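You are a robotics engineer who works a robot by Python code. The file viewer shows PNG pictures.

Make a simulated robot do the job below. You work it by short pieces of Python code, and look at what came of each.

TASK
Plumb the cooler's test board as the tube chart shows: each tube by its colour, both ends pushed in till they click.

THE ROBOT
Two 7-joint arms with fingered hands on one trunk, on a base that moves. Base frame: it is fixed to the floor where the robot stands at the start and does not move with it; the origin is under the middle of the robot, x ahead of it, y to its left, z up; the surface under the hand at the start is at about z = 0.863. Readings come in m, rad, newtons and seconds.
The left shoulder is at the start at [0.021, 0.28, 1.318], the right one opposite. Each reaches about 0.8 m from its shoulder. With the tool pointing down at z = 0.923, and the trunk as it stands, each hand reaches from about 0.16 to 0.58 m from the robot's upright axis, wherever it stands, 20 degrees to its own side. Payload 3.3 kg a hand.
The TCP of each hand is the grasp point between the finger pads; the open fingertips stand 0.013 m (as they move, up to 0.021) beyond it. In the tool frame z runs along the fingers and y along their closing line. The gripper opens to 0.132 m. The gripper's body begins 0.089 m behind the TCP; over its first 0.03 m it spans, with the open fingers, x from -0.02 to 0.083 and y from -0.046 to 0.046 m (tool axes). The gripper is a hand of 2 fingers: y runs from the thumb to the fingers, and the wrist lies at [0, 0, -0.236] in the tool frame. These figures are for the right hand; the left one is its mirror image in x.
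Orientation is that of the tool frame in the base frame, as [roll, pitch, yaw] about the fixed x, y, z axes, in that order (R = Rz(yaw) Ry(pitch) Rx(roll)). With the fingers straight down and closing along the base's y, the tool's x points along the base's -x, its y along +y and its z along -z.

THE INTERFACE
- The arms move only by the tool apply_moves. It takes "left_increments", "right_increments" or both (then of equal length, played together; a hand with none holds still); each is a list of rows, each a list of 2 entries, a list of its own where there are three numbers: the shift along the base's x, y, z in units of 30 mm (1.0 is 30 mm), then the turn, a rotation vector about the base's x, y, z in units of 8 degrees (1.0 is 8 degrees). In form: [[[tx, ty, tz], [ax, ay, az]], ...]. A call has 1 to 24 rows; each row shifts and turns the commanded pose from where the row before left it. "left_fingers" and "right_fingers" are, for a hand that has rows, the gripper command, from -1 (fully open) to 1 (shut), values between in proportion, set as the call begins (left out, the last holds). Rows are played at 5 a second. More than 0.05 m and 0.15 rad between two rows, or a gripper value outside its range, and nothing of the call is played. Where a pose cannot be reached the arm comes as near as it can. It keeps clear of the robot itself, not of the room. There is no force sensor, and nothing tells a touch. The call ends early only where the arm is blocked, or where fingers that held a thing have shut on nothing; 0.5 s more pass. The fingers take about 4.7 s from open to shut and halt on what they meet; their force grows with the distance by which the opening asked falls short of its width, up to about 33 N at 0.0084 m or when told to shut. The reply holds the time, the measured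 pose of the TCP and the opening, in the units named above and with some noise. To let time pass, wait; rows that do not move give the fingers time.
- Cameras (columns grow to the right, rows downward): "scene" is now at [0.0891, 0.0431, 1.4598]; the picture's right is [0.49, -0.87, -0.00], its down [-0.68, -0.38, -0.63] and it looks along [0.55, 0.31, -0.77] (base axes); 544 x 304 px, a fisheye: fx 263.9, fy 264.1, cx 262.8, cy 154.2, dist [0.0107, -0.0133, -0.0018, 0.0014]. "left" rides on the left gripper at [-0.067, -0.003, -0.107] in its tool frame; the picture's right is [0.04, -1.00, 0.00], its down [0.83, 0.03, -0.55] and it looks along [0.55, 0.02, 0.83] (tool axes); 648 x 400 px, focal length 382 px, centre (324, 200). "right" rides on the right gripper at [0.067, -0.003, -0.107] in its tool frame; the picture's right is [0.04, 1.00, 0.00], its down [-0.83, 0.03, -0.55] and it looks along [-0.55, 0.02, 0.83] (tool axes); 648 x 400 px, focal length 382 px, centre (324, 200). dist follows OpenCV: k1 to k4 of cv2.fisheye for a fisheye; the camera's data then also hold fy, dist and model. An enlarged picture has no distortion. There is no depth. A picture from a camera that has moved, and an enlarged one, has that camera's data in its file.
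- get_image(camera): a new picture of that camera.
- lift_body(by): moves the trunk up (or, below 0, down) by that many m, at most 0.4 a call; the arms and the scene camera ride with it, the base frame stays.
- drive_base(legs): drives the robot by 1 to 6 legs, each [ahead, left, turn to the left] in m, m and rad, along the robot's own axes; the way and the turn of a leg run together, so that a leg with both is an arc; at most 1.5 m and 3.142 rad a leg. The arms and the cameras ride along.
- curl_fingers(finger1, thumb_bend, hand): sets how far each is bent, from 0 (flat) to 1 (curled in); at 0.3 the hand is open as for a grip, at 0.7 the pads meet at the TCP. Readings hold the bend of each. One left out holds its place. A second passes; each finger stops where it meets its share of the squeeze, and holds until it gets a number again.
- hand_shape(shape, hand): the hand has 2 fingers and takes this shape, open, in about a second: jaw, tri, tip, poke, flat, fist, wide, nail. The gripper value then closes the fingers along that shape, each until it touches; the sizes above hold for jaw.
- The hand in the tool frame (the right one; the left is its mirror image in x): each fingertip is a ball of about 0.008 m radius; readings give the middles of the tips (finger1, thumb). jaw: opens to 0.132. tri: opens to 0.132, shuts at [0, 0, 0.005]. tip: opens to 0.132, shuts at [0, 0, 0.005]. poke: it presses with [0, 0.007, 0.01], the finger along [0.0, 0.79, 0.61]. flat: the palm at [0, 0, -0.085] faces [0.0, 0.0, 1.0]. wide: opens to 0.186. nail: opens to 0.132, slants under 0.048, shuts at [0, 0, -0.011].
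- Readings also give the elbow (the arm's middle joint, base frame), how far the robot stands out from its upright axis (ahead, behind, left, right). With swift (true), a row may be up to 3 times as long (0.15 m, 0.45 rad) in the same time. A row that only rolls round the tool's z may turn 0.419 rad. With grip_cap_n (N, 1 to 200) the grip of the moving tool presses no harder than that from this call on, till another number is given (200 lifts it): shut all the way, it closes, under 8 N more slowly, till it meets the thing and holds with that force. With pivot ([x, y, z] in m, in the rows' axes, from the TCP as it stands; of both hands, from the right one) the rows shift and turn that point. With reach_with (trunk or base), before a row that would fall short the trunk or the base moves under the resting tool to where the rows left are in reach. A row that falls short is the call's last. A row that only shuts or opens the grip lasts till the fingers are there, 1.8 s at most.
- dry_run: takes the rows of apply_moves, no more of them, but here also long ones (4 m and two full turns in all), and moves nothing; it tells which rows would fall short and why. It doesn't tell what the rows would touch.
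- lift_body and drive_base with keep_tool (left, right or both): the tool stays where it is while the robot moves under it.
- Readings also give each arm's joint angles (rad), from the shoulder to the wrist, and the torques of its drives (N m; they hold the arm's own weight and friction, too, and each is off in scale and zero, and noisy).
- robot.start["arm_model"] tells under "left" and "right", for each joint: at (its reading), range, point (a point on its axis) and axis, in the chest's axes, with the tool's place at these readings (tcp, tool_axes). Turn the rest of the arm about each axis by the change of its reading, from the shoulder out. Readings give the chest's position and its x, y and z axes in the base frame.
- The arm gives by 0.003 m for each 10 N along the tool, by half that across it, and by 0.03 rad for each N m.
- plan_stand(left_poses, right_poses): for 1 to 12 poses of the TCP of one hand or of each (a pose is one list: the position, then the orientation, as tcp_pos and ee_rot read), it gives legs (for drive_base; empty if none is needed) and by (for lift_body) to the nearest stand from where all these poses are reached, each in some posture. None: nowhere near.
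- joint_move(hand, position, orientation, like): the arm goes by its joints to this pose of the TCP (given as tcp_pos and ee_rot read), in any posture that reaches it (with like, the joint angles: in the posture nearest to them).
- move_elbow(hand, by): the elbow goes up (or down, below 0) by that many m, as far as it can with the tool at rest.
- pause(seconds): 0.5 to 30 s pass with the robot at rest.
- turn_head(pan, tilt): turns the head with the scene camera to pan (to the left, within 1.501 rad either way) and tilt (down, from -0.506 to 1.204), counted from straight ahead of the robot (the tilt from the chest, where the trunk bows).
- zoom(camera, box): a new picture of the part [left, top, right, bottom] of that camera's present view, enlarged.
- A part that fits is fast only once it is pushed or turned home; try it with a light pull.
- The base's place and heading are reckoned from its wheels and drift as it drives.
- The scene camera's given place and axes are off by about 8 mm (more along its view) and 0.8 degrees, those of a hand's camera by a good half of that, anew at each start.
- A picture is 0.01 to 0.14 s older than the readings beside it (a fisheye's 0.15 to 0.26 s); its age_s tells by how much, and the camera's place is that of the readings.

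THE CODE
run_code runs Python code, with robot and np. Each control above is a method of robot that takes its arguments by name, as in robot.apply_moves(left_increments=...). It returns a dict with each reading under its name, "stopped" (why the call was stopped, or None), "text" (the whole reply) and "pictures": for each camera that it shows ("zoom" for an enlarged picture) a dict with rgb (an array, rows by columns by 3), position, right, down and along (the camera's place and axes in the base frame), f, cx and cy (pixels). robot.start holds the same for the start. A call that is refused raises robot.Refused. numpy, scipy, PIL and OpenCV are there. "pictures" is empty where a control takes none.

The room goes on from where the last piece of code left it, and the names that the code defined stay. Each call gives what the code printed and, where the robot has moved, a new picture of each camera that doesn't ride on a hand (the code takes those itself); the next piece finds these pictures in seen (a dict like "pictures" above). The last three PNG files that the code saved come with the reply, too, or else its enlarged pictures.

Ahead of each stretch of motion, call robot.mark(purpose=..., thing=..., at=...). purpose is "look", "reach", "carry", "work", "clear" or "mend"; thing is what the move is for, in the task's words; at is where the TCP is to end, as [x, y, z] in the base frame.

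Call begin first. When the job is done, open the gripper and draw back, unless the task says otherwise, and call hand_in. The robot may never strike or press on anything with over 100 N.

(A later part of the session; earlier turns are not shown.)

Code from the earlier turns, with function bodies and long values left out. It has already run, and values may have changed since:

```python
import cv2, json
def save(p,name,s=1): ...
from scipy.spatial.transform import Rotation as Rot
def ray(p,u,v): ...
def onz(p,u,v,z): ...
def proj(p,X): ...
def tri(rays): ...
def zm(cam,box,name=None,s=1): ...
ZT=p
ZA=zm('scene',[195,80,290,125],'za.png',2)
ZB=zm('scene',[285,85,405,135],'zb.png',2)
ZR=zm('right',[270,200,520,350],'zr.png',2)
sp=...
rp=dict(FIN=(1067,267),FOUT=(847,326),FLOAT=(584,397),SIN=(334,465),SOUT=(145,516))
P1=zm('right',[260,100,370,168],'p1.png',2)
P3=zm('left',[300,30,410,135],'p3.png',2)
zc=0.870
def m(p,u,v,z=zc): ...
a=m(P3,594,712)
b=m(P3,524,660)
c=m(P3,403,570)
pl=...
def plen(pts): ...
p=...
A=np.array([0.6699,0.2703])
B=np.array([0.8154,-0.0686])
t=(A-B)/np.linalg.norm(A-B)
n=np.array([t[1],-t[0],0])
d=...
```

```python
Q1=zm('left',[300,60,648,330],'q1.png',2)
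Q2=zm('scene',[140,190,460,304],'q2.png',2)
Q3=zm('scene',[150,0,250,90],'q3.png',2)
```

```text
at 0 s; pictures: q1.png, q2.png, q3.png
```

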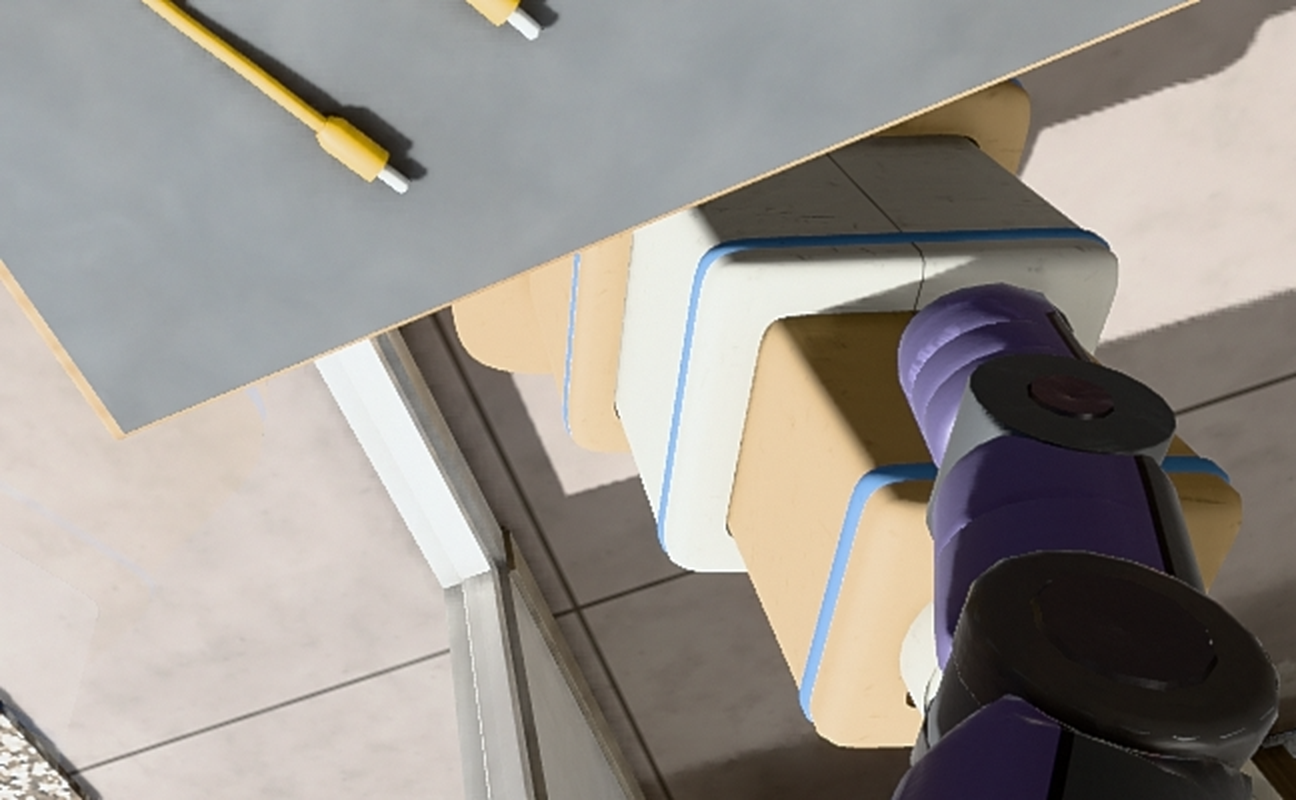

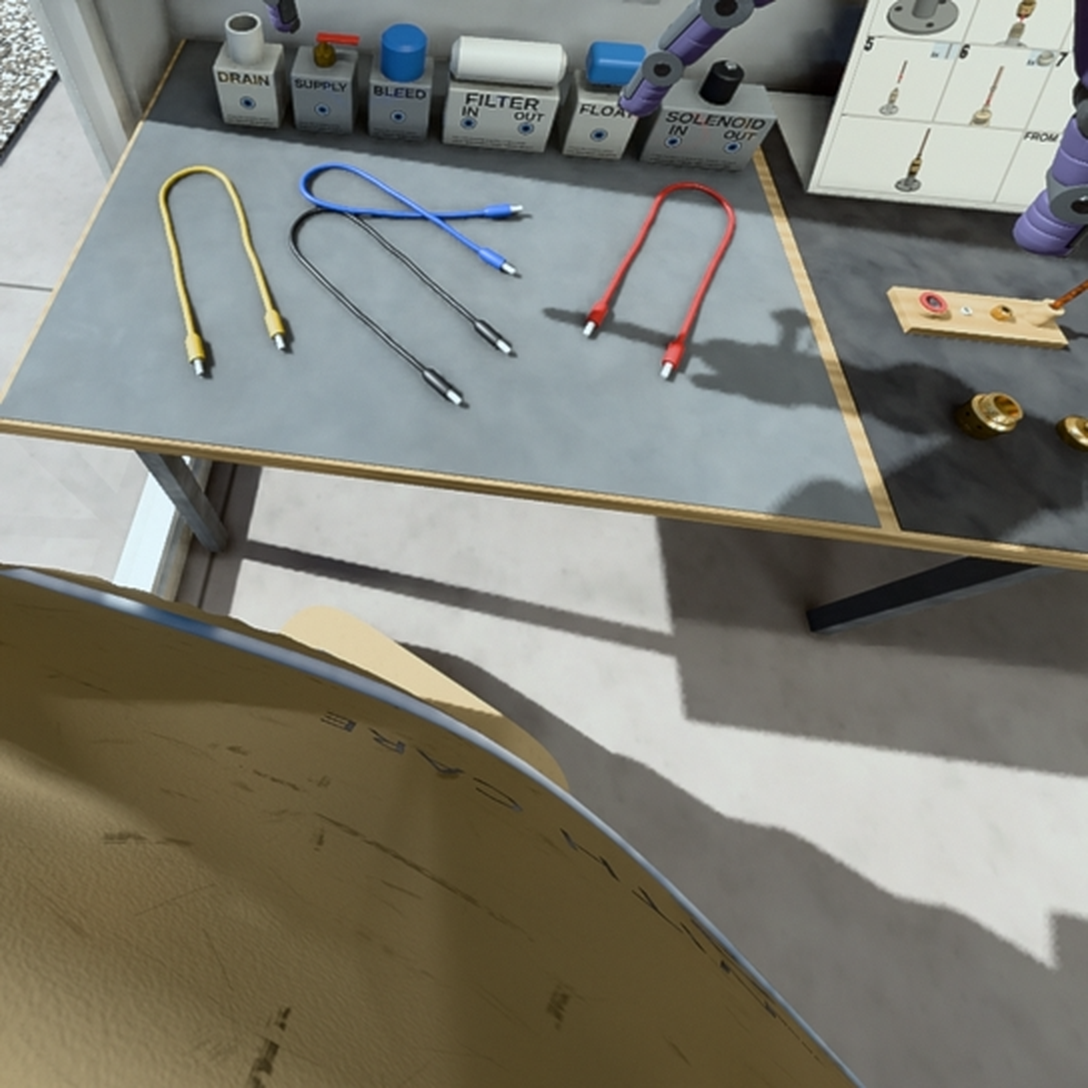

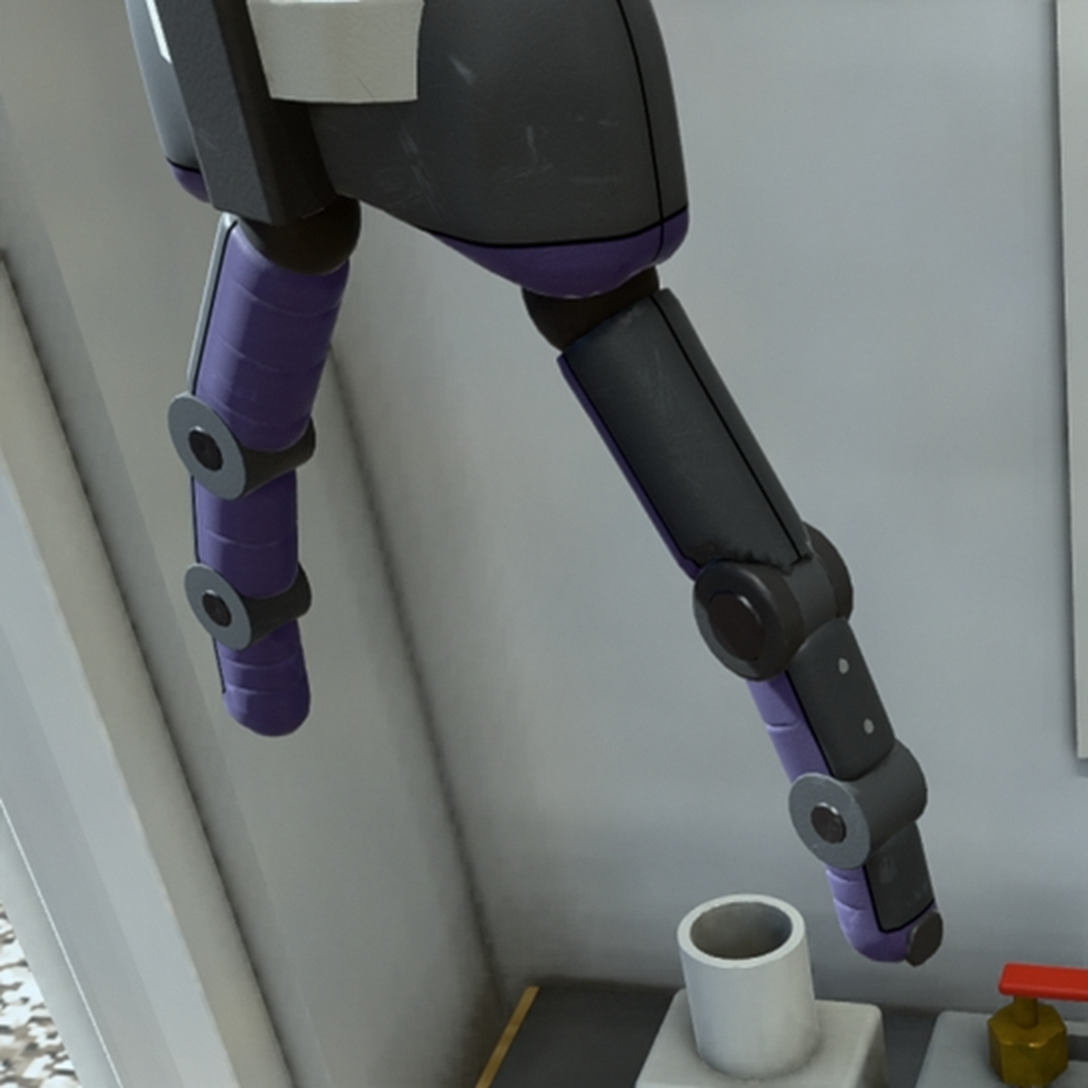

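```python
TH=np.radians(22.5)
N=np.array([np.cos(TH),np.sin(TH),0]);T=np.array([-np.sin(TH),np.cos(TH),0]);Z=np.array([0,0,1.])
def nt(X): X=np.array(X);return np.array([X@N,X@T,X[2]])
def W(n,t,z): return n*N+t*T+z*Z
for nme,(p,u,v,z) in dict(sill1=(Q1,320,362,0.02),sill2=(Q1,445,587,0.02),sill3=(Q1,495,570,0.02),sill4=(Q1,507,535,0.0),corner=(Q1,120,438,0.863),edge=(Q1,1195,2,0.863),ledge=(Q1,0,265,0.863),legL=(Q2,222,552,0),legR=(Q2,812,630,0),legLtop=(Q2,160,452,0.5),baseFL=(Q2,325,606,0.15),baseFR=(Q2,545,750,0.15),baseFL2=(Q2,325,606,0.25),baseFR2=(Q2,545,750,0.25),backcorner=(Q3,535,987,0.863),wallcorner=(Q3,497,985,0.863),sillS=(Q2,160,500,0.02),sillS2=(Q2,180,540,0.02),divider=(Q2,890,527,0.863),poster=(Q2,808,190,0.863),board=(Q2,905,333,0.863),brass=(Q2,990,420,0.87)).items():
    X=onz(p,u/2,v/2,z);print(nme,X,nt(X))
# column corners: symmetric about y=0
for nme,a,b in [('white',(700,245),(1115,232)),('tan',(862,470),(1235,460))]:
    for z in np.arange(0.4,1.1,0.05):
        A=onz(Q1,a[0]/2,a[1]/2,z);B=onz(Q1,b[0]/2,b[1]/2,z)
        if abs(A[1]+B[1])<0.04: print(nme,A,B)
for z in (0.1,0.15,0.2,0.25): print('base',onz(Q1,455/2,310/2,z),onz(Q1,1025/2,85/2,z))
for k,(t_,r) in pl.items(): print(k,nt(m(ZT,*t_)),nt(m(ZT,*r)))
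```

```text
sill1 [-0.332  0.399  0.02 ] [-0.154   0.4956  0.02  ]
sill2 [-0.7417  0.2268  0.02  ] [-0.5984  0.4934  0.02  ]
sill3 [-0.7103  0.1515  0.02  ] [-0.5982  0.4117  0.02  ]
sill4 [-0.6589  0.133   0.    ] [-0.5579  0.3751  0.    ]
corner [0.1357 0.4653 0.863 ] [0.3034 0.378  0.863 ]
edge [0.3242 0.0177 0.863 ] [ 0.3063 -0.1077  0.863 ]
ledge [0.231  0.5049 0.863 ] [0.4066 0.3781 0.863 ]
legL [0.2316 0.4784 0.    ] [0.3971 0.3534 0.    ]
legR [ 0.6724 -0.5929  0.    ] [ 0.3943 -0.8051  0.    ]
legLtop [0.2472 0.493  0.5   ] [0.417  0.3609 0.5   ]
baseFL [0.2352 0.2224 0.15  ] [0.3024 0.1154 0.15  ]
baseFR [ 0.2348 -0.1822  0.15  ] [ 0.1472 -0.2582  0.15  ]
baseFL2 [0.224  0.2087 0.25  ] [0.2869 0.1071 0.25  ]
baseFR2 [ 0.2237 -0.165   0.25  ] [ 0.1435 -0.2381  0.25  ]
backcorner [0.7012 0.7184 0.863 ] [0.9227 0.3954 0.863 ]
wallcorner [0.6943 0.7339 0.863 ] [0.9222 0.4123 0.863 ]
sillS [0.2469 0.6495 0.02  ] [0.4767 0.5056 0.02  ]
sillS2 [0.2059 0.5612 0.02  ] [0.405  0.4397 0.02  ]
divider [ 0.442  -0.2663  0.863 ] [ 0.3065 -0.4152  0.863 ]
poster [ 0.8297 -0.1576  0.863 ] [ 0.7062 -0.4631  0.863 ]
board [ 0.6615 -0.2701  0.863 ] [ 0.5078 -0.5027  0.863 ]
brass [ 0.589  -0.3396  0.87  ] [ 0.4142 -0.5392  0.87  ]
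white [0.1248 0.1249 0.65  ] [ 0.1232 -0.1396  0.65  ]
white [0.1491 0.1415 0.7   ] [ 0.1475 -0.1031  0.7   ]
tan [0.0912 0.0908 0.85  ] [ 0.0898 -0.0983  0.85  ]
base [-0.2168  0.228   0.1   ] [ 0.0345 -0.3838  0.1   ]
base [-0.1895  0.2329  0.15  ] [ 0.0515 -0.3538  0.15  ]
base [-0.1622  0.2378  0.2   ] [ 0.0685 -0.3238  0.2   ]
base [-0.1348  0.2427  0.25  ] [ 0.0855 -0.2938  0.25  ]
Y1 [0.3743 0.2098 0.87  ] [0.4168 0.2306 0.87  ]
Y2 [0.4112 0.1368 0.87  ] [0.4539 0.1571 0.87  ]
K1 [ 0.3742 -0.045   0.87  ] [ 0.4039 -0.0086  0.87  ]
K2 [ 0.4344 -0.0922  0.87  ] [ 0.4669 -0.058   0.87  ]
B1 [ 0.5339 -0.0996  0.87  ] [ 0.5614 -0.0612  0.87  ]
B2 [ 0.629  -0.1102  0.87  ] [ 0.6171 -0.0669  0.87  ]
R1 [ 0.4631 -0.1714  0.87  ] [ 0.5057 -0.1926  0.87  ]
R2 [ 0.424  -0.2433  0.87  ] [ 0.4668 -0.2649  0.87  ]
at 0 s; pictures: none, as the robot has not moved
```

```python
from scipy.optimize import least_squares
AM=robot.start['arm_model']
def fk(h,q,full=False):
    M=AM[h];R=np.eye(3);p=np.zeros(3);pts=[];axs=[]
    for i in range(7):
        a=np.array(M['axis'][i]);a=a/np.linalg.norm(a);c=np.array(M['point'][i])
        pts.append(R@c+p);axs.append(R@a)
        Ri=cv2.Rodrigues(a*(q[i]-M['at'][i]))[0]
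        p=p+R@(c-Ri@c);R=R@Ri
    P=R@np.array(M['tcp'])+p;Rt=R@np.array(M['tool_axes']).T
    return (P,Rt,np.array(pts),np.array(axs)) if full else (P,Rt)
s=robot.start
C=np.array(s['chest axes']).T
for h in ('left','right'):
    P,R=fk(h,s[h+'_joint angles']);print(C@P+s['chest position'],s[h+'_tcp_pos'],Rot.from_matrix(C@R).as_euler('xyz'))
def toolR(h,yaw,al):
    # plug points along yaw (horizontal); camera behind; wrist leans back by al
    d=np.array([np.cos(yaw),np.sin(yaw),0])
    z=d*np.sin(al)-Z*np.cos(al); cam=-d*np.cos(al)-Z*np.sin(al)
    x=cam if h=='right' else -cam
    return np.column_stack([x,np.cross(z,x),z])
def ik(h,P,R,q0,it=60,cen=0.1):
    rg=np.array(AM[h]['range']);q=np.array(q0,float);mid=rg.mean(1);hw=(rg[:,1]-rg[:,0])/2
    for k in range(it):
        p,r,pts,axs=fk(h,q,True)
        e=np.r_[P-p,0.3*cv2.Rodrigues(R@r.T)[0].ravel()]
        J=np.vstack([np.cross(axs,p-pts).T,0.3*axs.T])
        free=np.ones(7)
        for _ in range(3):
            Jf=J*free
            Ji=Jf.T@np.linalg.inv(Jf@Jf.T+1e-4*np.eye(6))
            g=-((q-mid)/hw)**7*free*(cen if k<it-8 else 0)
            dq=Ji@e+(np.eye(7)-Ji@Jf)@g
            bad=((q<=rg[:,0]+1e-6)&(dq<0))|((q>=rg[:,1]-1e-6)&(dq>0))
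            if not (bad&(free>0)).any():break
            free[bad]=0
        dq*=min(1,0.3/(np.abs(dq).max()+1e-9))
        q=np.clip(q+dq,rg[:,0],rg[:,1])
    p,r=fk(h,q);err=np.linalg.norm(np.r_[P-p,0.3*cv2.Rodrigues(R@r.T)[0].ravel()])
    return q,err
PT=dict(DRAIN=.245,SUPPLY=.148,BLEED=.051,FIN=-.037,FOUT=-.107,FLOAT=-.195,SIN=-.283,SOUT=-.353)
PL={}
for k,(t_,r) in pl.items():
    a=nt(m(ZT,*t_));b=nt(m(ZT,*r));PL[k]=(a+(b-a)*0.62,np.arctan2(*(a-b)[[1,0]]))
jobs=[('left','Y2','SUPPLY'),('left','Y1','FIN'),('left','K2','DRAIN'),('left','K1','BLEED'),('left','B1','FLOAT'),('right','R1','SIN'),('right','R2','FOUT'),('right','B1','FLOAT'),('right','B2','SOUT')]
import time
def test(bn,bt,cz,al,verbose=True):
    o=np.array([bn+0.005,bt+0.003,cz]);out=[]
    for h,k,port in jobs:
        P1_=np.array([0.715,PT[port],0.903])-o;P0=PL[k][0]+[0,0,0.007]-o;y=PL[k][1]
        q,e1=ik(h,P1_,toolR(h,0,al),[1.5,0.6,-1.2,1.0,-0.8,0.8,0.8]);qi=q.copy();em=0
        for s_ in np.linspace(0,1,7)[1:]:
            q,e=ik(h,P1_+(P0-P1_)*s_+Z*0.06*np.sin(np.pi*s_),toolR(h,y*s_,al),q,it=25);em=max(em,e)
        out.append((round(e1*1000),round(em*1000),round(e*1000)))
        if verbose:print(h,k,port,out[-1],qi.round(2),q.round(2))
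    return out
t0=time.time()
test(0.17,-0.06,1.317,np.radians(25));print(time.time()-t0)
for cz in (1.317,1.22,1.15):
    for al in (15,25,35):
        print(cz,al,test(0.17,-0.06,cz,np.radians(al),False))
```

```text
[0.3796 0.3472 1.2155] [0.3832, 0.3489, 1.2119] [-3.1415  0.0033 -3.1411]
[ 0.3434 -0.019   1.2706] [0.3485, -0.0164, 1.2686] [ 3.141   0.0049 -3.1413]
left Y2 SUPPLY (0, 0, 0) [ 1.29  0.36 -1.66  1.18 -0.97 -0.47  0.7 ] [ 1.37  0.53 -1.96  1.62 -1.11  0.24 -1.63]
left Y1 FIN (0, 0, 0) [ 1.19 -0.3  -1.35  0.42 -0.91 -0.65  0.39] [ 1.33  0.81 -1.93  1.78 -1.16  0.16 -1.74]
left K2 DRAIN (0, 0, 0) [ 1.28  0.6  -1.65  1.25 -0.89 -0.38  0.53] [ 1.28  0.01 -1.85  1.3  -1.01  0.18 -1.03]
left K1 BLEED (0, 0, 0) [ 1.29  0.06 -1.65  0.94 -1.01 -0.49  0.77] [ 1.23  0.25 -1.83  1.76 -0.98 -0.07 -0.83]
left B1 FLOAT (111, 54, 0) [ 0.87 -0.4  -0.75  0.63 -0.4  -1.24 -0.28] [ 1.28 -0.26 -1.9   0.52 -1.1   0.5  -1.33]
right R1 SIN (0, 0, 0) [ 1.29  0.41 -1.66  1.21 -0.96 -0.46  0.68] [ 1.4   0.19 -2.    1.24 -1.09  0.42 -1.6 ]
right R2 FOUT (0, 0, 0) [ 1.26 -0.19 -1.59  0.61 -1.   -0.5   0.66] [ 1.38  0.49 -1.97  1.56 -1.1   0.28 -1.61]
right B1 FLOAT (0, 99, 99) [ 1.29  0.14 -1.66  1.03 -1.01 -0.49  0.77] [ 1.21 -0.4  -1.48  0.43 -1.47 -0.38  3.  ]
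right B2 SOUT (0, 29, 29) [ 1.29  0.58 -1.65  1.25 -0.9  -0.4   0.55] [ 0.78 -0.4  -0.84  0.69 -0.01 -1.67  0.56]
0.3561394214630127
1.317 15 [(0, 0, 0), (21, 0, 0), (0, 0, 0), (0, 0, 0), (149, 138, 0), (0, 0, 0), (9, 0, 0), (0, 46, 44), (0, 14, 13)]
1.317 25 [(0, 0, 0), (0, 0, 0), (0, 0, 0), (0, 0, 0), (111, 54, 0), (0, 0, 0), (0, 0, 0), (0, 99, 99), (0, 29, 29)]
1.317 35 [(0, 0, 0), (0, 0, 0), (0, 0, 0), (0, 0, 0), (78, 0, 0), (0, 0, 0), (0, 0, 0), (0, 76, 76), (0, 48, 48)]
1.22 15 [(0, 0, 0), (19, 0, 0), (0, 0, 0), (0, 0, 0), (118, 77, 0), (0, 0, 0), (0, 0, 0), (0, 69, 69), (0, 34, 34)]
1.22 25 [(0, 0, 0), (0, 0, 0), (0, 0, 0), (0, 0, 0), (84, 61, 0), (0, 0, 0), (0, 0, 0), (0, 100, 100), (0, 61, 61)]
1.22 35 [(0, 0, 0), (0, 0, 0), (0, 0, 0), (0, 0, 0), (56, 0, 0), (0, 0, 0), (0, 0, 0), (0, 134, 134), (0, 93, 93)]
1.15 15 [(0, 0, 0), (7, 0, 0), (0, 0, 0), (0, 0, 0), (143, 112, 0), (0, 0, 0), (0, 0, 0), (0, 80, 80), (0, 32, 32)]
1.15 25 [(0, 0, 0), (0, 0, 0), (0, 0, 0), (0, 0, 0), (143, 32, 0), (0, 0, 0), (0, 0, 0), (0, 104, 104), (0, 60, 60)]
1.15 35 [(0, 0, 0), (0, 0, 0), (0, 0, 0), (0, 0, 0), (53, 5, 0), (0, 0, 0), (0, 0, 0), (0, 135, 135), (0, 91, 91)]
at 0 s; pictures: none, as the robot has not moved
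```

```python
def Rz(a): return Rot.from_euler('z',a).as_matrix()
def test2(bn,bt,hd,cz,al,jobs):
    Rb=Rz(hd-TH).T;o=np.array([bn,bt,cz]);out=[]
    for h,k,port in jobs:
        P1_=Rb@(np.array([0.72,PT[port],0.905])-o)-[.005,.003,0];P0=Rb@(PL[k][0]+[0,0,0.007]-o)-[.005,.003,0];y=PL[k][1]
        q,e1=ik(h,P1_,Rb@toolR(h,0,al),[1.5,0.6,-1.2,1.0,-0.8,0.8,0.8]);qi=q.copy();em=0
        for s_ in np.linspace(0,1,7)[1:]:
            q,e=ik(h,P1_+(P0-P1_)*s_+Z*0.04*np.sin(np.pi*s_),Rb@toolR(h,y*s_,al),q,it=25);em=max(em,e)
        print('  ',h,k,port,(round(e1*1000),round(em*1000),round(e*1000)),qi.round(2),q.round(2))
JB=[('left','B2','SOUT'),('left','B1','FLOAT')]
for st in [(0.14,-0.2,0),(0.14,-0.25,0),(0.14,-0.28,0),(0.16,-0.42,TH)]:
    for al in (25,30):
        print(st,al);test2(*st,1.317,np.radians(al),JB)
JA=[j for j in jobs if j[1][0]!='B']
for st in [(0.16,-0.075,TH),(0.17,-0.075,TH)]:
    for al in (25,30):
        print(st,al);test2(*st,1.317,np.radians(al),JA)
S0=robot.start['pictures']['scene']
for uv in [(320,303),(400,303),(470,303),(510,280),(540,260)]: print(uv,onz(S0,*uv,0),nt(onz(S0,*uv,0)))
def pose(P,R): return list(map(float,P))+list(map(float,Rot.from_matrix(R).as_euler('xyz')))
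al=np.radians(28)
print(robot.plan_stand(left_poses=[pose(W(.72,PT['SOUT'],.905),toolR('left',TH,al)),pose(W(.72,PT['FLOAT'],.905),toolR('left',TH,al)),pose(W(*PL['B2'][0]),toolR('left',TH+PL['B2'][1],al))])['text'])
```

```text
(0.14, -0.2, 0) 25
   left B2 SOUT (13, 137, 0) [ 1.13 -0.4  -0.59  0.09 -0.   -1.   -0.53] [ 0.44  0.76 -0.46  1.62 -1.31 -0.47 -0.68]
   left B1 FLOAT (0, 0, 0) [ 1.31  0.27 -1.66  1.12 -1.15 -0.56  1.17] [ 1.24  0.91 -1.76  1.62 -0.94  0.18 -1.13]
(0.14, -0.2, 0) 30
   left B2 SOUT (2, 10, 0) [ 1.06 -0.38 -0.74  0.2  -0.   -1.01 -0.43] [ 0.69 -0.4   1.5   1.62 -1.26 -1.91 -2.51]
   left B1 FLOAT (0, 0, 0) [ 1.26  0.3  -1.62  1.2  -1.14 -0.72  1.19] [ 1.21  0.92 -1.75  1.54 -0.91  0.29 -1.2 ]
(0.14, -0.25, 0) 25
   left B2 SOUT (0, 0, 0) [ 1.14 -0.15 -1.03  0.43 -0.84 -0.94  0.38] [ 0.88  1.13 -1.34  1.72 -0.81 -0.13 -0.51]
   left B1 FLOAT (0, 0, 0) [ 1.31  0.45 -1.67  1.32 -1.14 -0.58  1.19] [ 1.21  1.04 -1.74  1.63 -0.96  0.21 -1.24]
(0.14, -0.25, 0) 30
   left B2 SOUT (0, 0, 0) [ 1.22 -0.16 -1.46  0.49 -0.96 -0.71  0.8 ] [ 1.01  1.18 -1.6   1.73 -0.58 -0.04 -0.51]
   left B1 FLOAT (0, 0, 0) [ 1.25  0.47 -1.63  1.39 -1.13 -0.74  1.2 ] [ 1.18  1.04 -1.73  1.54 -0.94  0.33 -1.32]
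(0.14, -0.28, 0) 25
   left B2 SOUT (0, 0, 0) [ 1.28 -0.06 -1.59  0.6  -1.08 -0.53  0.95] [ 1.08  1.21 -1.65  1.72 -0.67 -0.04 -0.51]
   left B1 FLOAT (0, 0, 0) [ 1.29  0.55 -1.66  1.41 -1.13 -0.6   1.17] [ 1.19  1.11 -1.73  1.62 -0.97  0.24 -1.32]
(0.14, -0.28, 0) 30
   left B2 SOUT (0, 0, 0) [ 1.25 -0.01 -1.56  0.76 -1.06 -0.69  1.01] [ 1.01  1.25 -1.64  1.71 -0.55  0.03 -0.56]
   left B1 FLOAT (0, 0, 0) [ 1.23  0.58 -1.61  1.48 -1.11 -0.75  1.17] [ 1.16  1.1  -1.72  1.52 -0.96  0.36 -1.39]
(0.16, -0.42, np.float64(0.39269908169872414)) 25
   left B2 SOUT (0, 0, 0) [ 1.27 -0.18 -1.61  0.55 -0.97 -0.43  0.61] [ 1.27  0.76 -1.76  1.03 -0.88  0.38 -0.96]
   left B1 FLOAT (0, 0, 0) [ 1.31  0.37 -1.66  1.1  -0.94 -0.41  0.63] [ 1.39  0.55 -2.12  0.81 -1.09  0.73 -1.85]
(0.16, -0.42, np.float64(0.39269908169872414)) 30
   left B2 SOUT (0, 0, 0) [ 1.24 -0.08 -1.6   0.79 -0.92 -0.59  0.67] [ 1.24  0.78 -1.75  1.   -0.81  0.47 -0.99]
   left B1 FLOAT (0, 0, 0) [ 1.25  0.43 -1.62  1.23 -0.87 -0.55  0.61] [ 1.36  0.44 -2.34  0.61 -1.    1.04 -1.86]
(0.16, -0.075, np.float64(0.39269908169872414)) 25
   left Y2 SUPPLY (0, 0, 0) [ 1.31  0.36 -1.66  1.1  -0.94 -0.41  0.64] [ 1.38  0.55 -1.97  1.57 -1.12  0.28 -1.69]
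   left Y1 FIN (0, 0, 0) [ 1.14 -0.25 -1.12  0.43 -0.81 -0.8   0.13] [ 1.32  0.82 -1.91  1.72 -1.18  0.19 -1.82]
   left K2 DRAIN (0, 0, 0) [ 1.3   0.59 -1.66  1.14 -0.87 -0.32  0.47] [ 1.29  0.04 -1.85  1.3  -1.01  0.2  -1.07]
   left K1 BLEED (0, 0, 0) [ 1.3   0.06 -1.66  0.87 -0.99 -0.44  0.7 ] [ 1.23  0.3  -1.82  1.76 -0.98 -0.05 -0.88]
   right R1 SIN (0, 0, 0) [ 1.31  0.33 -1.67  1.08 -0.95 -0.42  0.66] [ 1.4   0.12 -2.03  1.14 -1.09  0.47 -1.61]
   right R2 FOUT (0, 0, 0) [ 1.11 -0.25 -1.04  0.45 -0.76 -0.87  0.04] [ 1.35  0.43 -1.91  1.48 -1.15  0.28 -1.63]
(0.16, -0.075, np.float64(0.39269908169872414)) 30
   left Y2 SUPPLY (0, 0, 0) [ 1.25  0.43 -1.62  1.23 -0.87 -0.55  0.62] [ 1.38  0.51 -2.    1.44 -1.13  0.41 -1.77]
   left Y1 FIN (0, 0, 0) [ 1.22 -0.2  -1.54  0.61 -0.89 -0.61  0.58] [ 1.36  0.77 -2.    1.6  -1.16  0.34 -1.88]
   left K2 DRAIN (0, 0, 0) [ 1.24  0.66 -1.62  1.27 -0.77 -0.43  0.44] [ 1.27  0.07 -1.83  1.24 -0.99  0.29 -1.15]
   left K1 BLEED (0, 0, 0) [ 1.25  0.13 -1.62  1.03 -0.93 -0.59  0.71] [ 1.2   0.35 -1.8   1.71 -0.95  0.03 -0.97]
   right R1 SIN (0, 0, 0) [ 1.25  0.39 -1.62  1.21 -0.88 -0.56  0.64] [ 1.38  0.07 -2.09  0.99 -1.09  0.64 -1.7 ]
   right R2 FOUT (0, 0, 0) [ 1.21 -0.22 -1.53  0.58 -0.88 -0.62  0.55] [ 1.38  0.39 -2.    1.37 -1.1   0.45 -1.69]
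(0.17, -0.075, np.float64(0.39269908169872414)) 25
   left Y2 SUPPLY (0, 0, 0) [ 1.3   0.39 -1.66  1.17 -0.96 -0.45  0.67] [ 1.37  0.57 -1.96  1.62 -1.12  0.25 -1.67]
   left Y1 FIN (0, 0, 0) [ 1.24 -0.27 -1.52  0.46 -0.96 -0.51  0.54] [ 1.34  0.84 -1.95  1.77 -1.15  0.18 -1.79]
   left K2 DRAIN (0, 0, 0) [ 1.29  0.62 -1.65  1.21 -0.88 -0.35  0.49] [ 1.28  0.06 -1.83  1.35 -1.01  0.16 -1.04]
   left K1 BLEED (0, 0, 0) [ 1.3   0.1  -1.66  0.96 -1.01 -0.47  0.75] [ 1.22  0.31 -1.82  1.8  -0.99 -0.08 -0.86]
   right R1 SIN (0, 0, 0) [ 1.3   0.35 -1.66  1.16 -0.97 -0.45  0.69] [ 1.39  0.15 -2.    1.21 -1.09  0.43 -1.58]
   right R2 FOUT (0, 0, 0) [ 1.23 -0.28 -1.47  0.42 -0.95 -0.55  0.48] [ 1.37  0.45 -1.95  1.55 -1.11  0.27 -1.58]
(0.17, -0.075, np.float64(0.39269908169872414)) 30
   left Y2 SUPPLY (0, 0, 0) [ 1.24  0.45 -1.62  1.29 -0.88 -0.58  0.64] [ 1.37  0.54 -1.99  1.5  -1.13  0.38 -1.75]
   left Y1 FIN (0, 0, 0) [ 1.22 -0.16 -1.56  0.72 -0.92 -0.64  0.66] [ 1.35  0.79 -1.98  1.65 -1.16  0.31 -1.86]
   left K2 DRAIN (0, 0, 0) [ 1.23  0.69 -1.61  1.33 -0.78 -0.46  0.46] [ 1.25  0.09 -1.82  1.29 -0.99  0.25 -1.12]
   left K1 BLEED (0, 0, 0) [ 1.25  0.16 -1.62  1.1  -0.95 -0.63  0.75] [ 1.18  0.36 -1.79  1.75 -0.95  0.   -0.95]
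   right R1 SIN (0, 0, 0) [ 1.25  0.41 -1.62  1.28 -0.9  -0.59  0.67] [ 1.38  0.11 -2.05  1.07 -1.09  0.59 -1.67]
   right R2 FOUT (0, 0, 0) [ 1.21 -0.18 -1.55  0.69 -0.92 -0.64  0.64] [ 1.37  0.42 -1.99  1.43 -1.1   0.41 -1.66]
(320, 303) [ 0.3855 -0.141   0.    ] [ 0.3022 -0.2778  0.    ]
(400, 303) [ 0.5595 -0.5863  0.    ] [ 0.2925 -0.7558  0.    ]
(470, 303) [ 0.7083 -1.1178  0.    ] [ 0.2267 -1.3038  0.    ]
(510, 280) [ 0.9773 -1.5169  0.    ] [ 0.3224 -1.7755  0.    ]
(540, 260) [ 1.2649 -1.9591  0.    ] [ 0.4189 -2.294   0.    ]
legs: [[0.3, -0.3, 0.0]]
by: 0.0
at 0 s; pictures: scene
```

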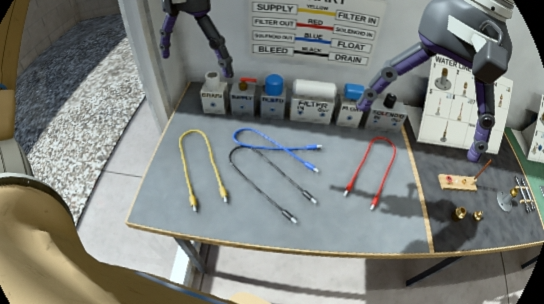

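```python
robot.mark(purpose='reach',thing='blue tube',at=[0.606,0.161,0.876])
r=robot.drive_base(legs=[[0.247,-0.222,0.0]])
print(r['text'])
LAST=r
```

```text
t: 3.3
left_tcp_pos: [0.6303, 0.1221, 1.2124]
left_ee_rot: [-3.141, -0.005, 3.14]
left_finger_gap: 0.1319
left_shape: jaw
left_bend: [0.3, 0.3]
left_fingertips: [[0.0003, 0.074, 0.0049], [0.0003, -0.075, 0.0052]]
left_joint angles: [2.501, 0.642, -2.257, 1.679, -1.464, 0.686, -2.321]
left_joint torques: [10.85, -3.28, 4.63, -2.37, -0.04, 0.12, -0.04]
left_elbow: [0.4304, 0.2109, 1.5051]
right_tcp_pos: [0.5924, -0.2446, 1.2672]
right_ee_rot: [3.141, -0.001, 3.138]
right_finger_gap: 0.1319
right_shape: jaw
right_bend: [0.3, 0.3]
right_fingertips: [[-0.0003, 0.0742, 0.0053], [0.0006, -0.0743, 0.0054]]
right_joint angles: [2.618, -0.218, -2.105, 1.34, -1.011, 1.155, 1.613]
right_joint torques: [9.82, 6.5, 2.08, -4.56, 0.11, 0.05, -0.01]
right_elbow: [0.4182, -0.4169, 1.5543]
trunk travel left (down, up): [-0.599, 0.162]
robot x, y, heading: [0.2447, -0.2264, 0.002]
stands out: [0.475, 0.292, 0.512, 0.343]
chest position: [0.2557, -0.2252, 1.3166]
chest axes: [[0.9999, -0.0018, -0.0105], [0.0018, 1.0, 0.0005], [0.0105, -0.0006, 0.9999]]
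head pan, tilt: [0.51, 0.881]
at 3 s; pictures: scene
```

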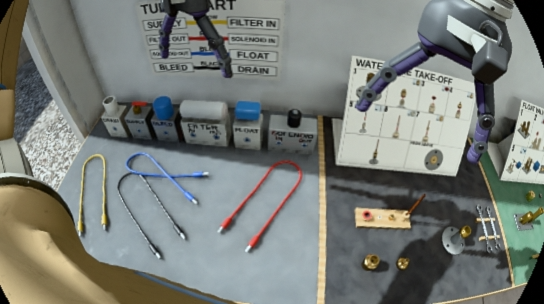

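```python
ZC=zm('scene',[175,100,325,165],'a.png',2)
ZD=zm('scene',[140,160,270,265],'b.png',2)
L1=robot.get_image(camera='left');print(L1['text']);L1=L1['pictures']['left'];save(L1,'c.png',2)
```

```text
taken
at 3 s; pictures: a.png, b.png, c.png
```

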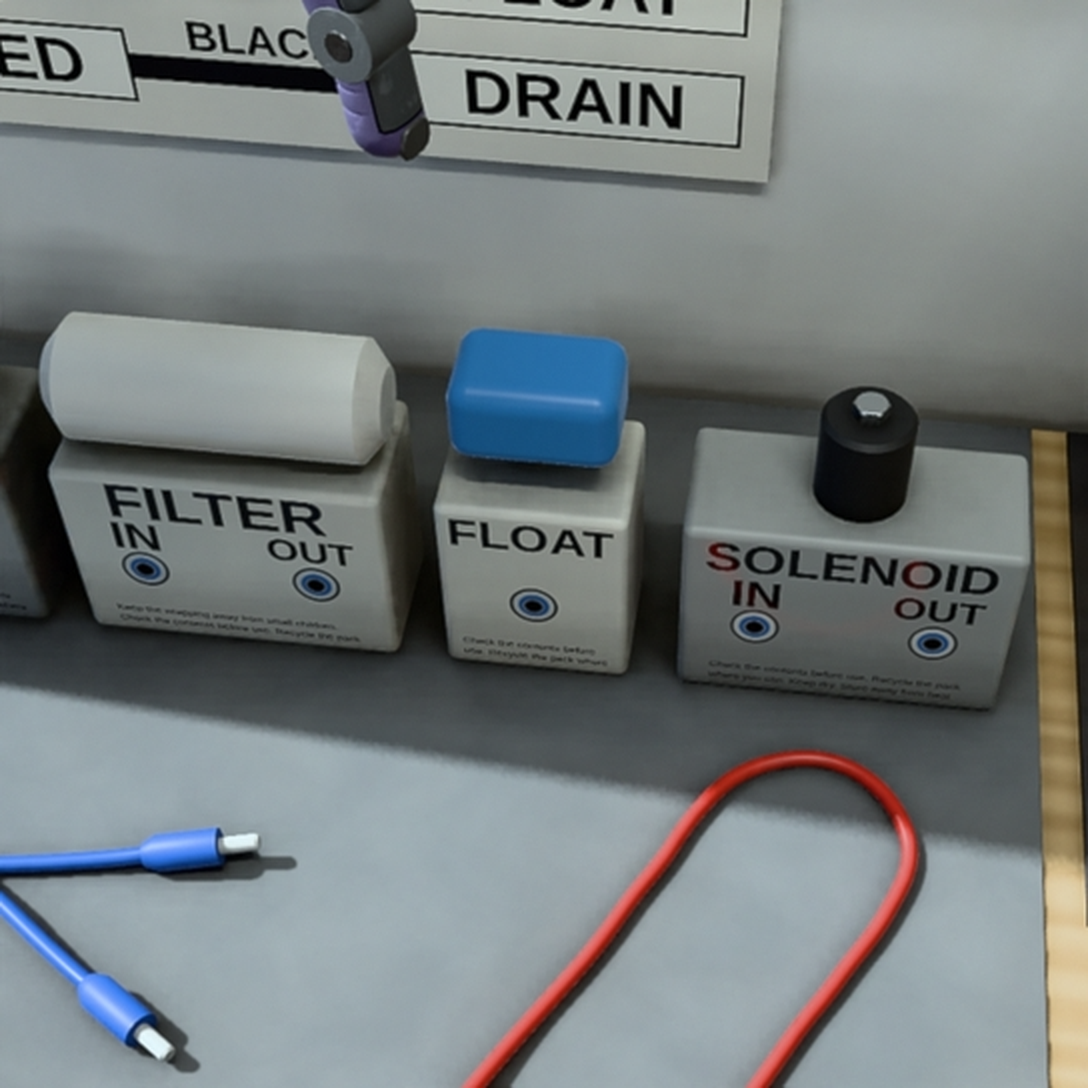

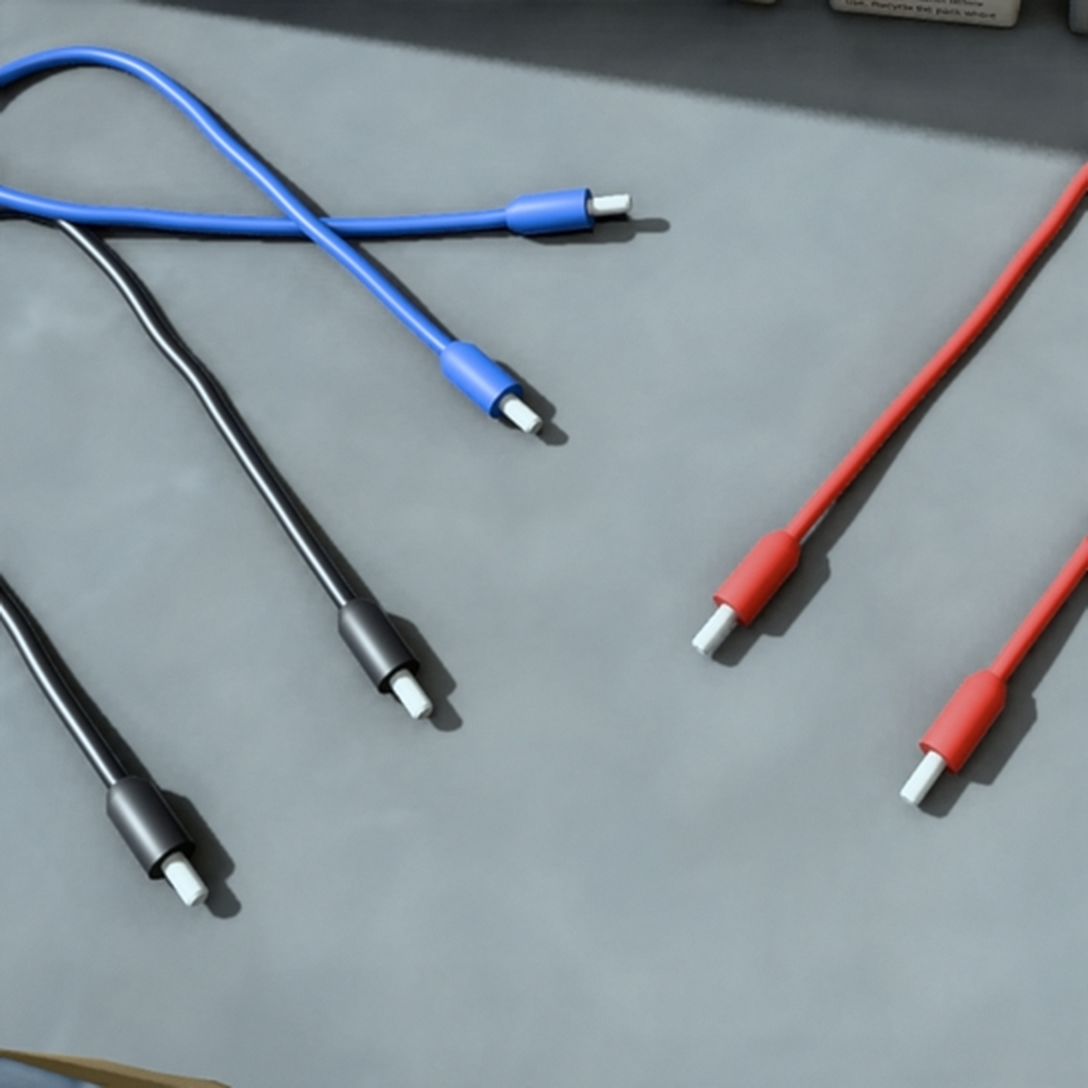

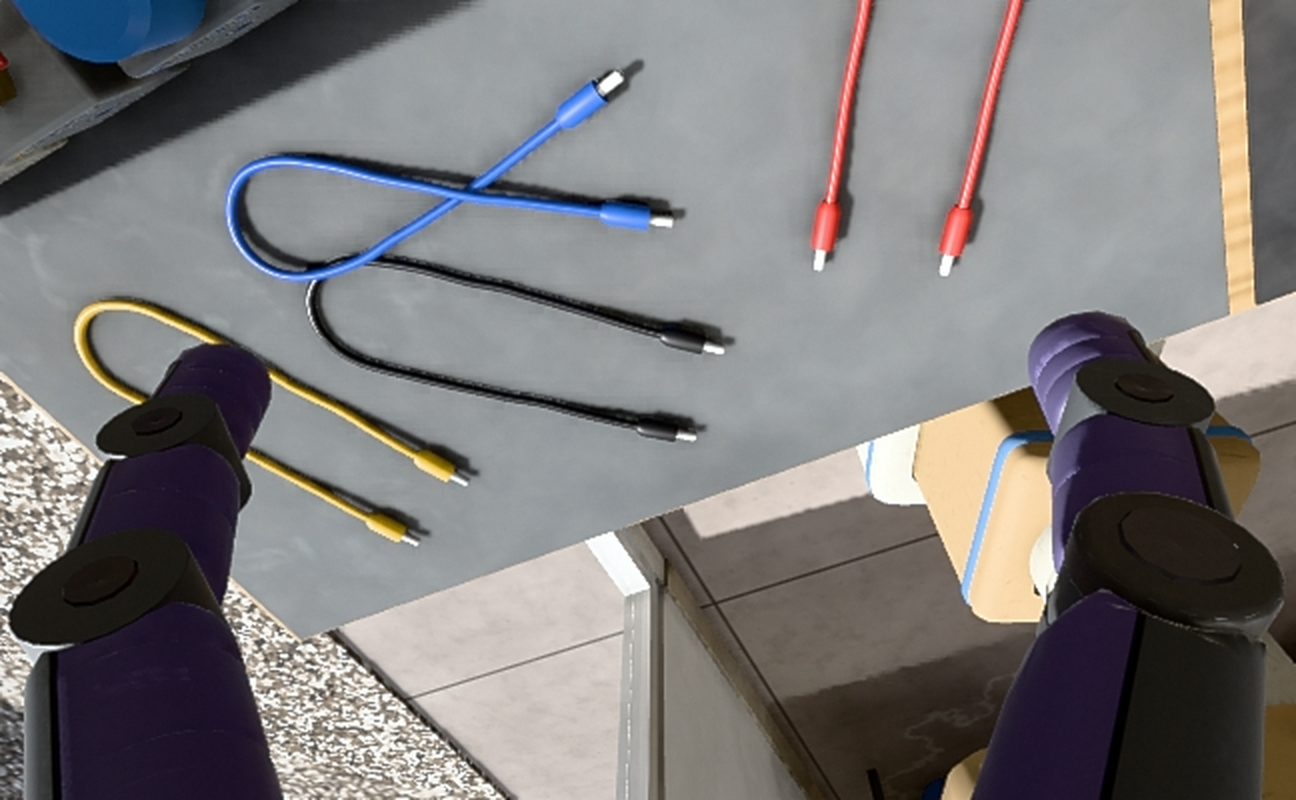

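```python
from scipy.interpolate import PchipInterpolator
for nme,p,a,b in [('B2 scene',ZD,(630,202),(508,217)),('B2 left',L1,(620,74),(560,122)),('B1 s',ZD,(535,425),(447,349)),('B1 l',L1,(672,220),(602,211))]:
    A=m(p,*a);B=m(p,*b);print(nme,A,B,np.degrees(np.arctan2(*(A-B)[[1,0]])),np.linalg.norm(A-B))
cp=dict(FIN=(146,569),FOUT=(316,584),FLOAT=(534,605),SIN=(754,626),SOUT=(933,643))
for k in cp:
    p,u,v=sp[k];X,e=tri([ray(p,u/2,v/2),ray(ZC,cp[k][0]/2,cp[k][1]/2)]);print(k,nt(X),e)
for q in [(100,625),(397,651),(680,680),(992,709)]:print(nt(m(ZC,*q,z=0.863)))
def meas(h,r=None):
    r=r or LAST
    return np.array(r[h+'_tcp_pos']),Rot.from_euler('xyz',r[h+'_ee_rot']).as_matrix()
CMD={h:meas(h) for h in ('left','right')}
def rv(R): return Rot.from_matrix(R).as_rotvec()
def yaw_al(h,R):
    y=R[:,1]; d=np.cross(y,Z) if h=='right' else -np.cross(y,Z); d/=np.linalg.norm(d)
    return np.arctan2(d[1],d[0]),np.arctan2(R[:,2]@d,-R[2,2])
def plan(h,keys,v=0.03,w=0.125,nmin=2,n=None):
    """keys: list of (P,R); flowing path from the commanded pose (yaw between keys goes the short way)"""
    keys=[CMD[h]]+list(keys);V=[];py=None
    for P,R in keys:
        y,a=yaw_al(h,R)
        if py is not None: y=py+(y-py+np.pi)%(2*np.pi)-np.pi
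        py=y;V.append(np.r_[P,y,a,rv(toolR(h,y,a).T@R)])
    V=np.array(V)
    cost=lambda D:np.maximum(np.linalg.norm(D[:,:3],axis=1)/v,np.linalg.norm(D[:,3:],axis=1)/w)+1e-9
    s=np.r_[0,np.cumsum(cost(np.diff(V,axis=0)))];f=PchipInterpolator(s,V)
    ss=np.linspace(0,s[-1],400);c=np.r_[0,np.cumsum(cost(np.diff(f(ss),axis=0)))]
    def prof(n):
        k=np.arange(n);return np.minimum(1,np.minimum(k+1,n-k)/2.5)
    if n is None:
        n=nmin
        while prof(n).sum()<c[-1]:n+=1
    u=np.cumsum(prof(n));u=u/u[-1]*c[-1]
    return [(x[:3],toolR(h,x[3],x[4])@Rot.from_rotvec(x[5:]).as_matrix()) for x in f(np.interp(u,c,ss))]
def rows(h,poses):
    P0,R0_=CMD[h];out=[]
    for P,R in poses:
        out.append([((P-P0)/0.03).tolist(),(rv(R@R0_.T)/np.radians(8)).tolist()]);P0,R0_=P,R
    return out
def gcmd(gap): return float(np.clip(1-2*gap/0.132,-1,1))
def rep(h):
    P,R=meas(h);print(h,'t',LAST['t'],'ntz',nt(P),'err mm',(nt(P-CMD[h][0])*1000).round(1),'rot err deg',np.degrees(nt(rv(R@CMD[h][1].T))).round(2),'gap',LAST[h+'_finger_gap'],'stopped',LAST['stopped']);print('  q',LAST[h+'_joint angles'],'tau',LAST[h+'_joint torques'])
def play(h,poses,fingers=None,quiet=False,**kw):
    global LAST
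    assert len(poses)<=24,len(poses)
    a={h+'_increments':rows(h,poses)}
    if fingers is not None:a[h+'_fingers']=fingers
    LAST=robot.apply_moves(**a,**kw);CMD[h]=poses[-1]
    if not quiet:rep(h)
    if LAST['stopped']:print(LAST['text'])
    return LAST
def dry(h,poses): print(len(poses),robot.dry_run(**{h+'_increments':rows(h,poses)})['text'])
AL=np.radians(30)
def grasp_pose(h,tip,yaw,back=0.0295,zball=0.8712):
    R=toolR(h,yaw,AL);d=np.array([np.cos(yaw),np.sin(yaw),0])
    B=np.array(tip)-d*back;B[2]=zball
    return B-R@np.array([0,-0.0005,0.005]),R
A=m(L1,620,74);B=m(L1,560,122)
G,RG=grasp_pose('left',A,np.arctan2(*(A-B)[[1,0]]))
ps=plan('left',[(G+Z*0.035,RG)]);dry('left',ps)
```

```text
B2 scene [0.6259 0.1483 0.87  ] [0.5985 0.1839 0.87  ] -52.391220874656305 0.0448902085383345
B2 left [0.6139 0.1384 0.87  ] [0.5899 0.174  0.87  ] -55.994335033682106 0.042971204044460955
B1 s [0.5348 0.1209 0.87  ] [0.5436 0.1669 0.87  ] -100.7845091225858 0.04680212165024006
B1 l [0.5294 0.1119 0.87  ] [0.5369 0.1541 0.87  ] -99.9921321244935 0.04286269799613141
FIN [ 0.7318 -0.0387  0.9105] [0.0033811223349720387, 0.003381122334972165]
FOUT [ 0.7312 -0.11    0.9103] [0.003613599024549287, 0.0036135990245493793]
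FLOAT [ 0.7318 -0.1995  0.908 ] [0.003540779263324589, 0.0035407792633245097]
SIN [ 0.7318 -0.2888  0.9065] [0.003521111522843289, 0.003521111522843213]
SOUT [ 0.7323 -0.3607  0.9045] [0.003672677566276194, 0.003672677566276035]
[ 0.7439 -0.0033  0.863 ]
[ 0.7436 -0.1351  0.863 ]
[ 0.741  -0.2578  0.863 ]
[ 0.7398 -0.3893  0.863 ]
20 every row is in reach
left fingertips at the last pose, as now bent (base frame): [[0.534, 0.121, 0.907], [0.657, 0.204, 0.907]]
at 3 s; pictures: scene
```

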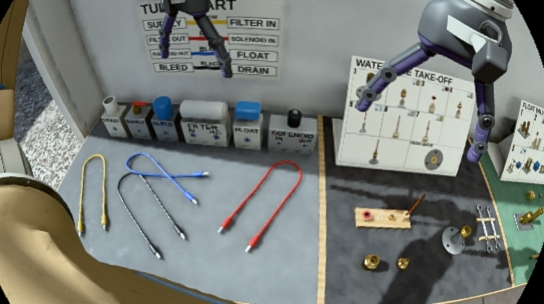

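```python
G,RG=grasp_pose('left',[0.618,0.140,0.87],np.radians(-54.5))
robot.mark(purpose='reach',thing='blue tube, first end',at=G.tolist())
play('left',plan('left',[(G+Z*0.035,RG)]),fingers=gcmd(0.034))
print(LAST['text'])
def img(cam,name=None,s=2):
    p=robot.get_image(camera=cam)['pictures'][cam]
    if name:save(p,name,s)
    return p
L2=img('left','a.png')
print(robot.get_image(camera='left').keys())
for i in range(5):
    p=img('left');print(p['position'],p['along'],p['right'])
Z2=zm('scene',[140,110,260,210],'b.png',2)
```

```text
left t 8.4 ntz [ 0.6156 -0.0746  0.9116] err mm [-1.2  1.5  1.1] rot err deg [ 0.29  0.15 -0.15] gap 0.0326 stopped None
  q [1.51, 1.365, -2.128, 1.82, -0.525, 0.117, -0.553] tau [6.79, 0.03, 5.26, 1.1, 0.69, 0.32, 0.03]
t: 8.4
left_tcp_pos: [0.5973, 0.1667, 0.9116]
left_ee_rot: [3.14, -0.518, -0.953]
left_finger_gap: 0.0326
left_shape: jaw
left_bend: [0.6, 0.6]
left_fingertips: [[0.0001, 0.0246, 0.0053], [0.0001, -0.0263, 0.005]]
left_joint angles: [1.51, 1.365, -2.128, 1.82, -0.525, 0.117, -0.553]
left_joint torques: [6.79, 0.03, 5.26, 1.1, 0.69, 0.32, 0.03]
left_elbow: [0.3505, 0.3351, 1.2998]
right_tcp_pos: [0.5923, -0.2428, 1.2685]
right_ee_rot: [-3.139, -0.001, 3.138]
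right_finger_gap: 0.1319
right_shape: jaw
right_bend: [0.3, 0.3]
right_fingertips: [[-0.0003, 0.0742, 0.0053], [0.0006, -0.0743, 0.0054]]
right_joint angles: [2.611, -0.216, -2.115, 1.337, -1.007, 1.154, 1.607]
right_joint torques: [9.68, 6.14, 1.88, -4.4, -0.01, 0.03, -0.05]
right_elbow: [0.4236, -0.4188, 1.5511]
left joints allow a turn about the tool's z of: [2.443, -3.491]
trunk travel left (down, up): [-0.599, 0.162]
robot x, y, heading: [0.246, -0.2229, -0.004]
stands out: [0.398, 0.291, 0.628, 0.339]
chest position: [0.2501, -0.2207, 1.3174]
chest axes: [[1.0, -0.0017, -0.0077], [0.0017, 1.0, -0.0025], [0.0077, 0.0024, 1.0]]
head pan, tilt: [0.51, 0.881]
dict_keys(['stopped', 'text', 'taken', 'pictures'])
[0.5326 0.2584 0.9712] [ 0.4973 -0.7422 -0.4492] [0.8358 0.5487 0.0185]
[0.5326 0.2584 0.9712] [ 0.4973 -0.7422 -0.4492] [0.8358 0.5487 0.0185]
[0.5326 0.2584 0.9712] [ 0.4973 -0.7422 -0.4492] [0.8358 0.5487 0.0185]
[0.5326 0.2584 0.9712] [ 0.4973 -0.7422 -0.4492] [0.8358 0.5487 0.0185]
[0.5326 0.2584 0.9712] [ 0.4973 -0.7422 -0.4492] [0.8358 0.5487 0.0185]
at 8 s; pictures: scene, a.png, b.png
```

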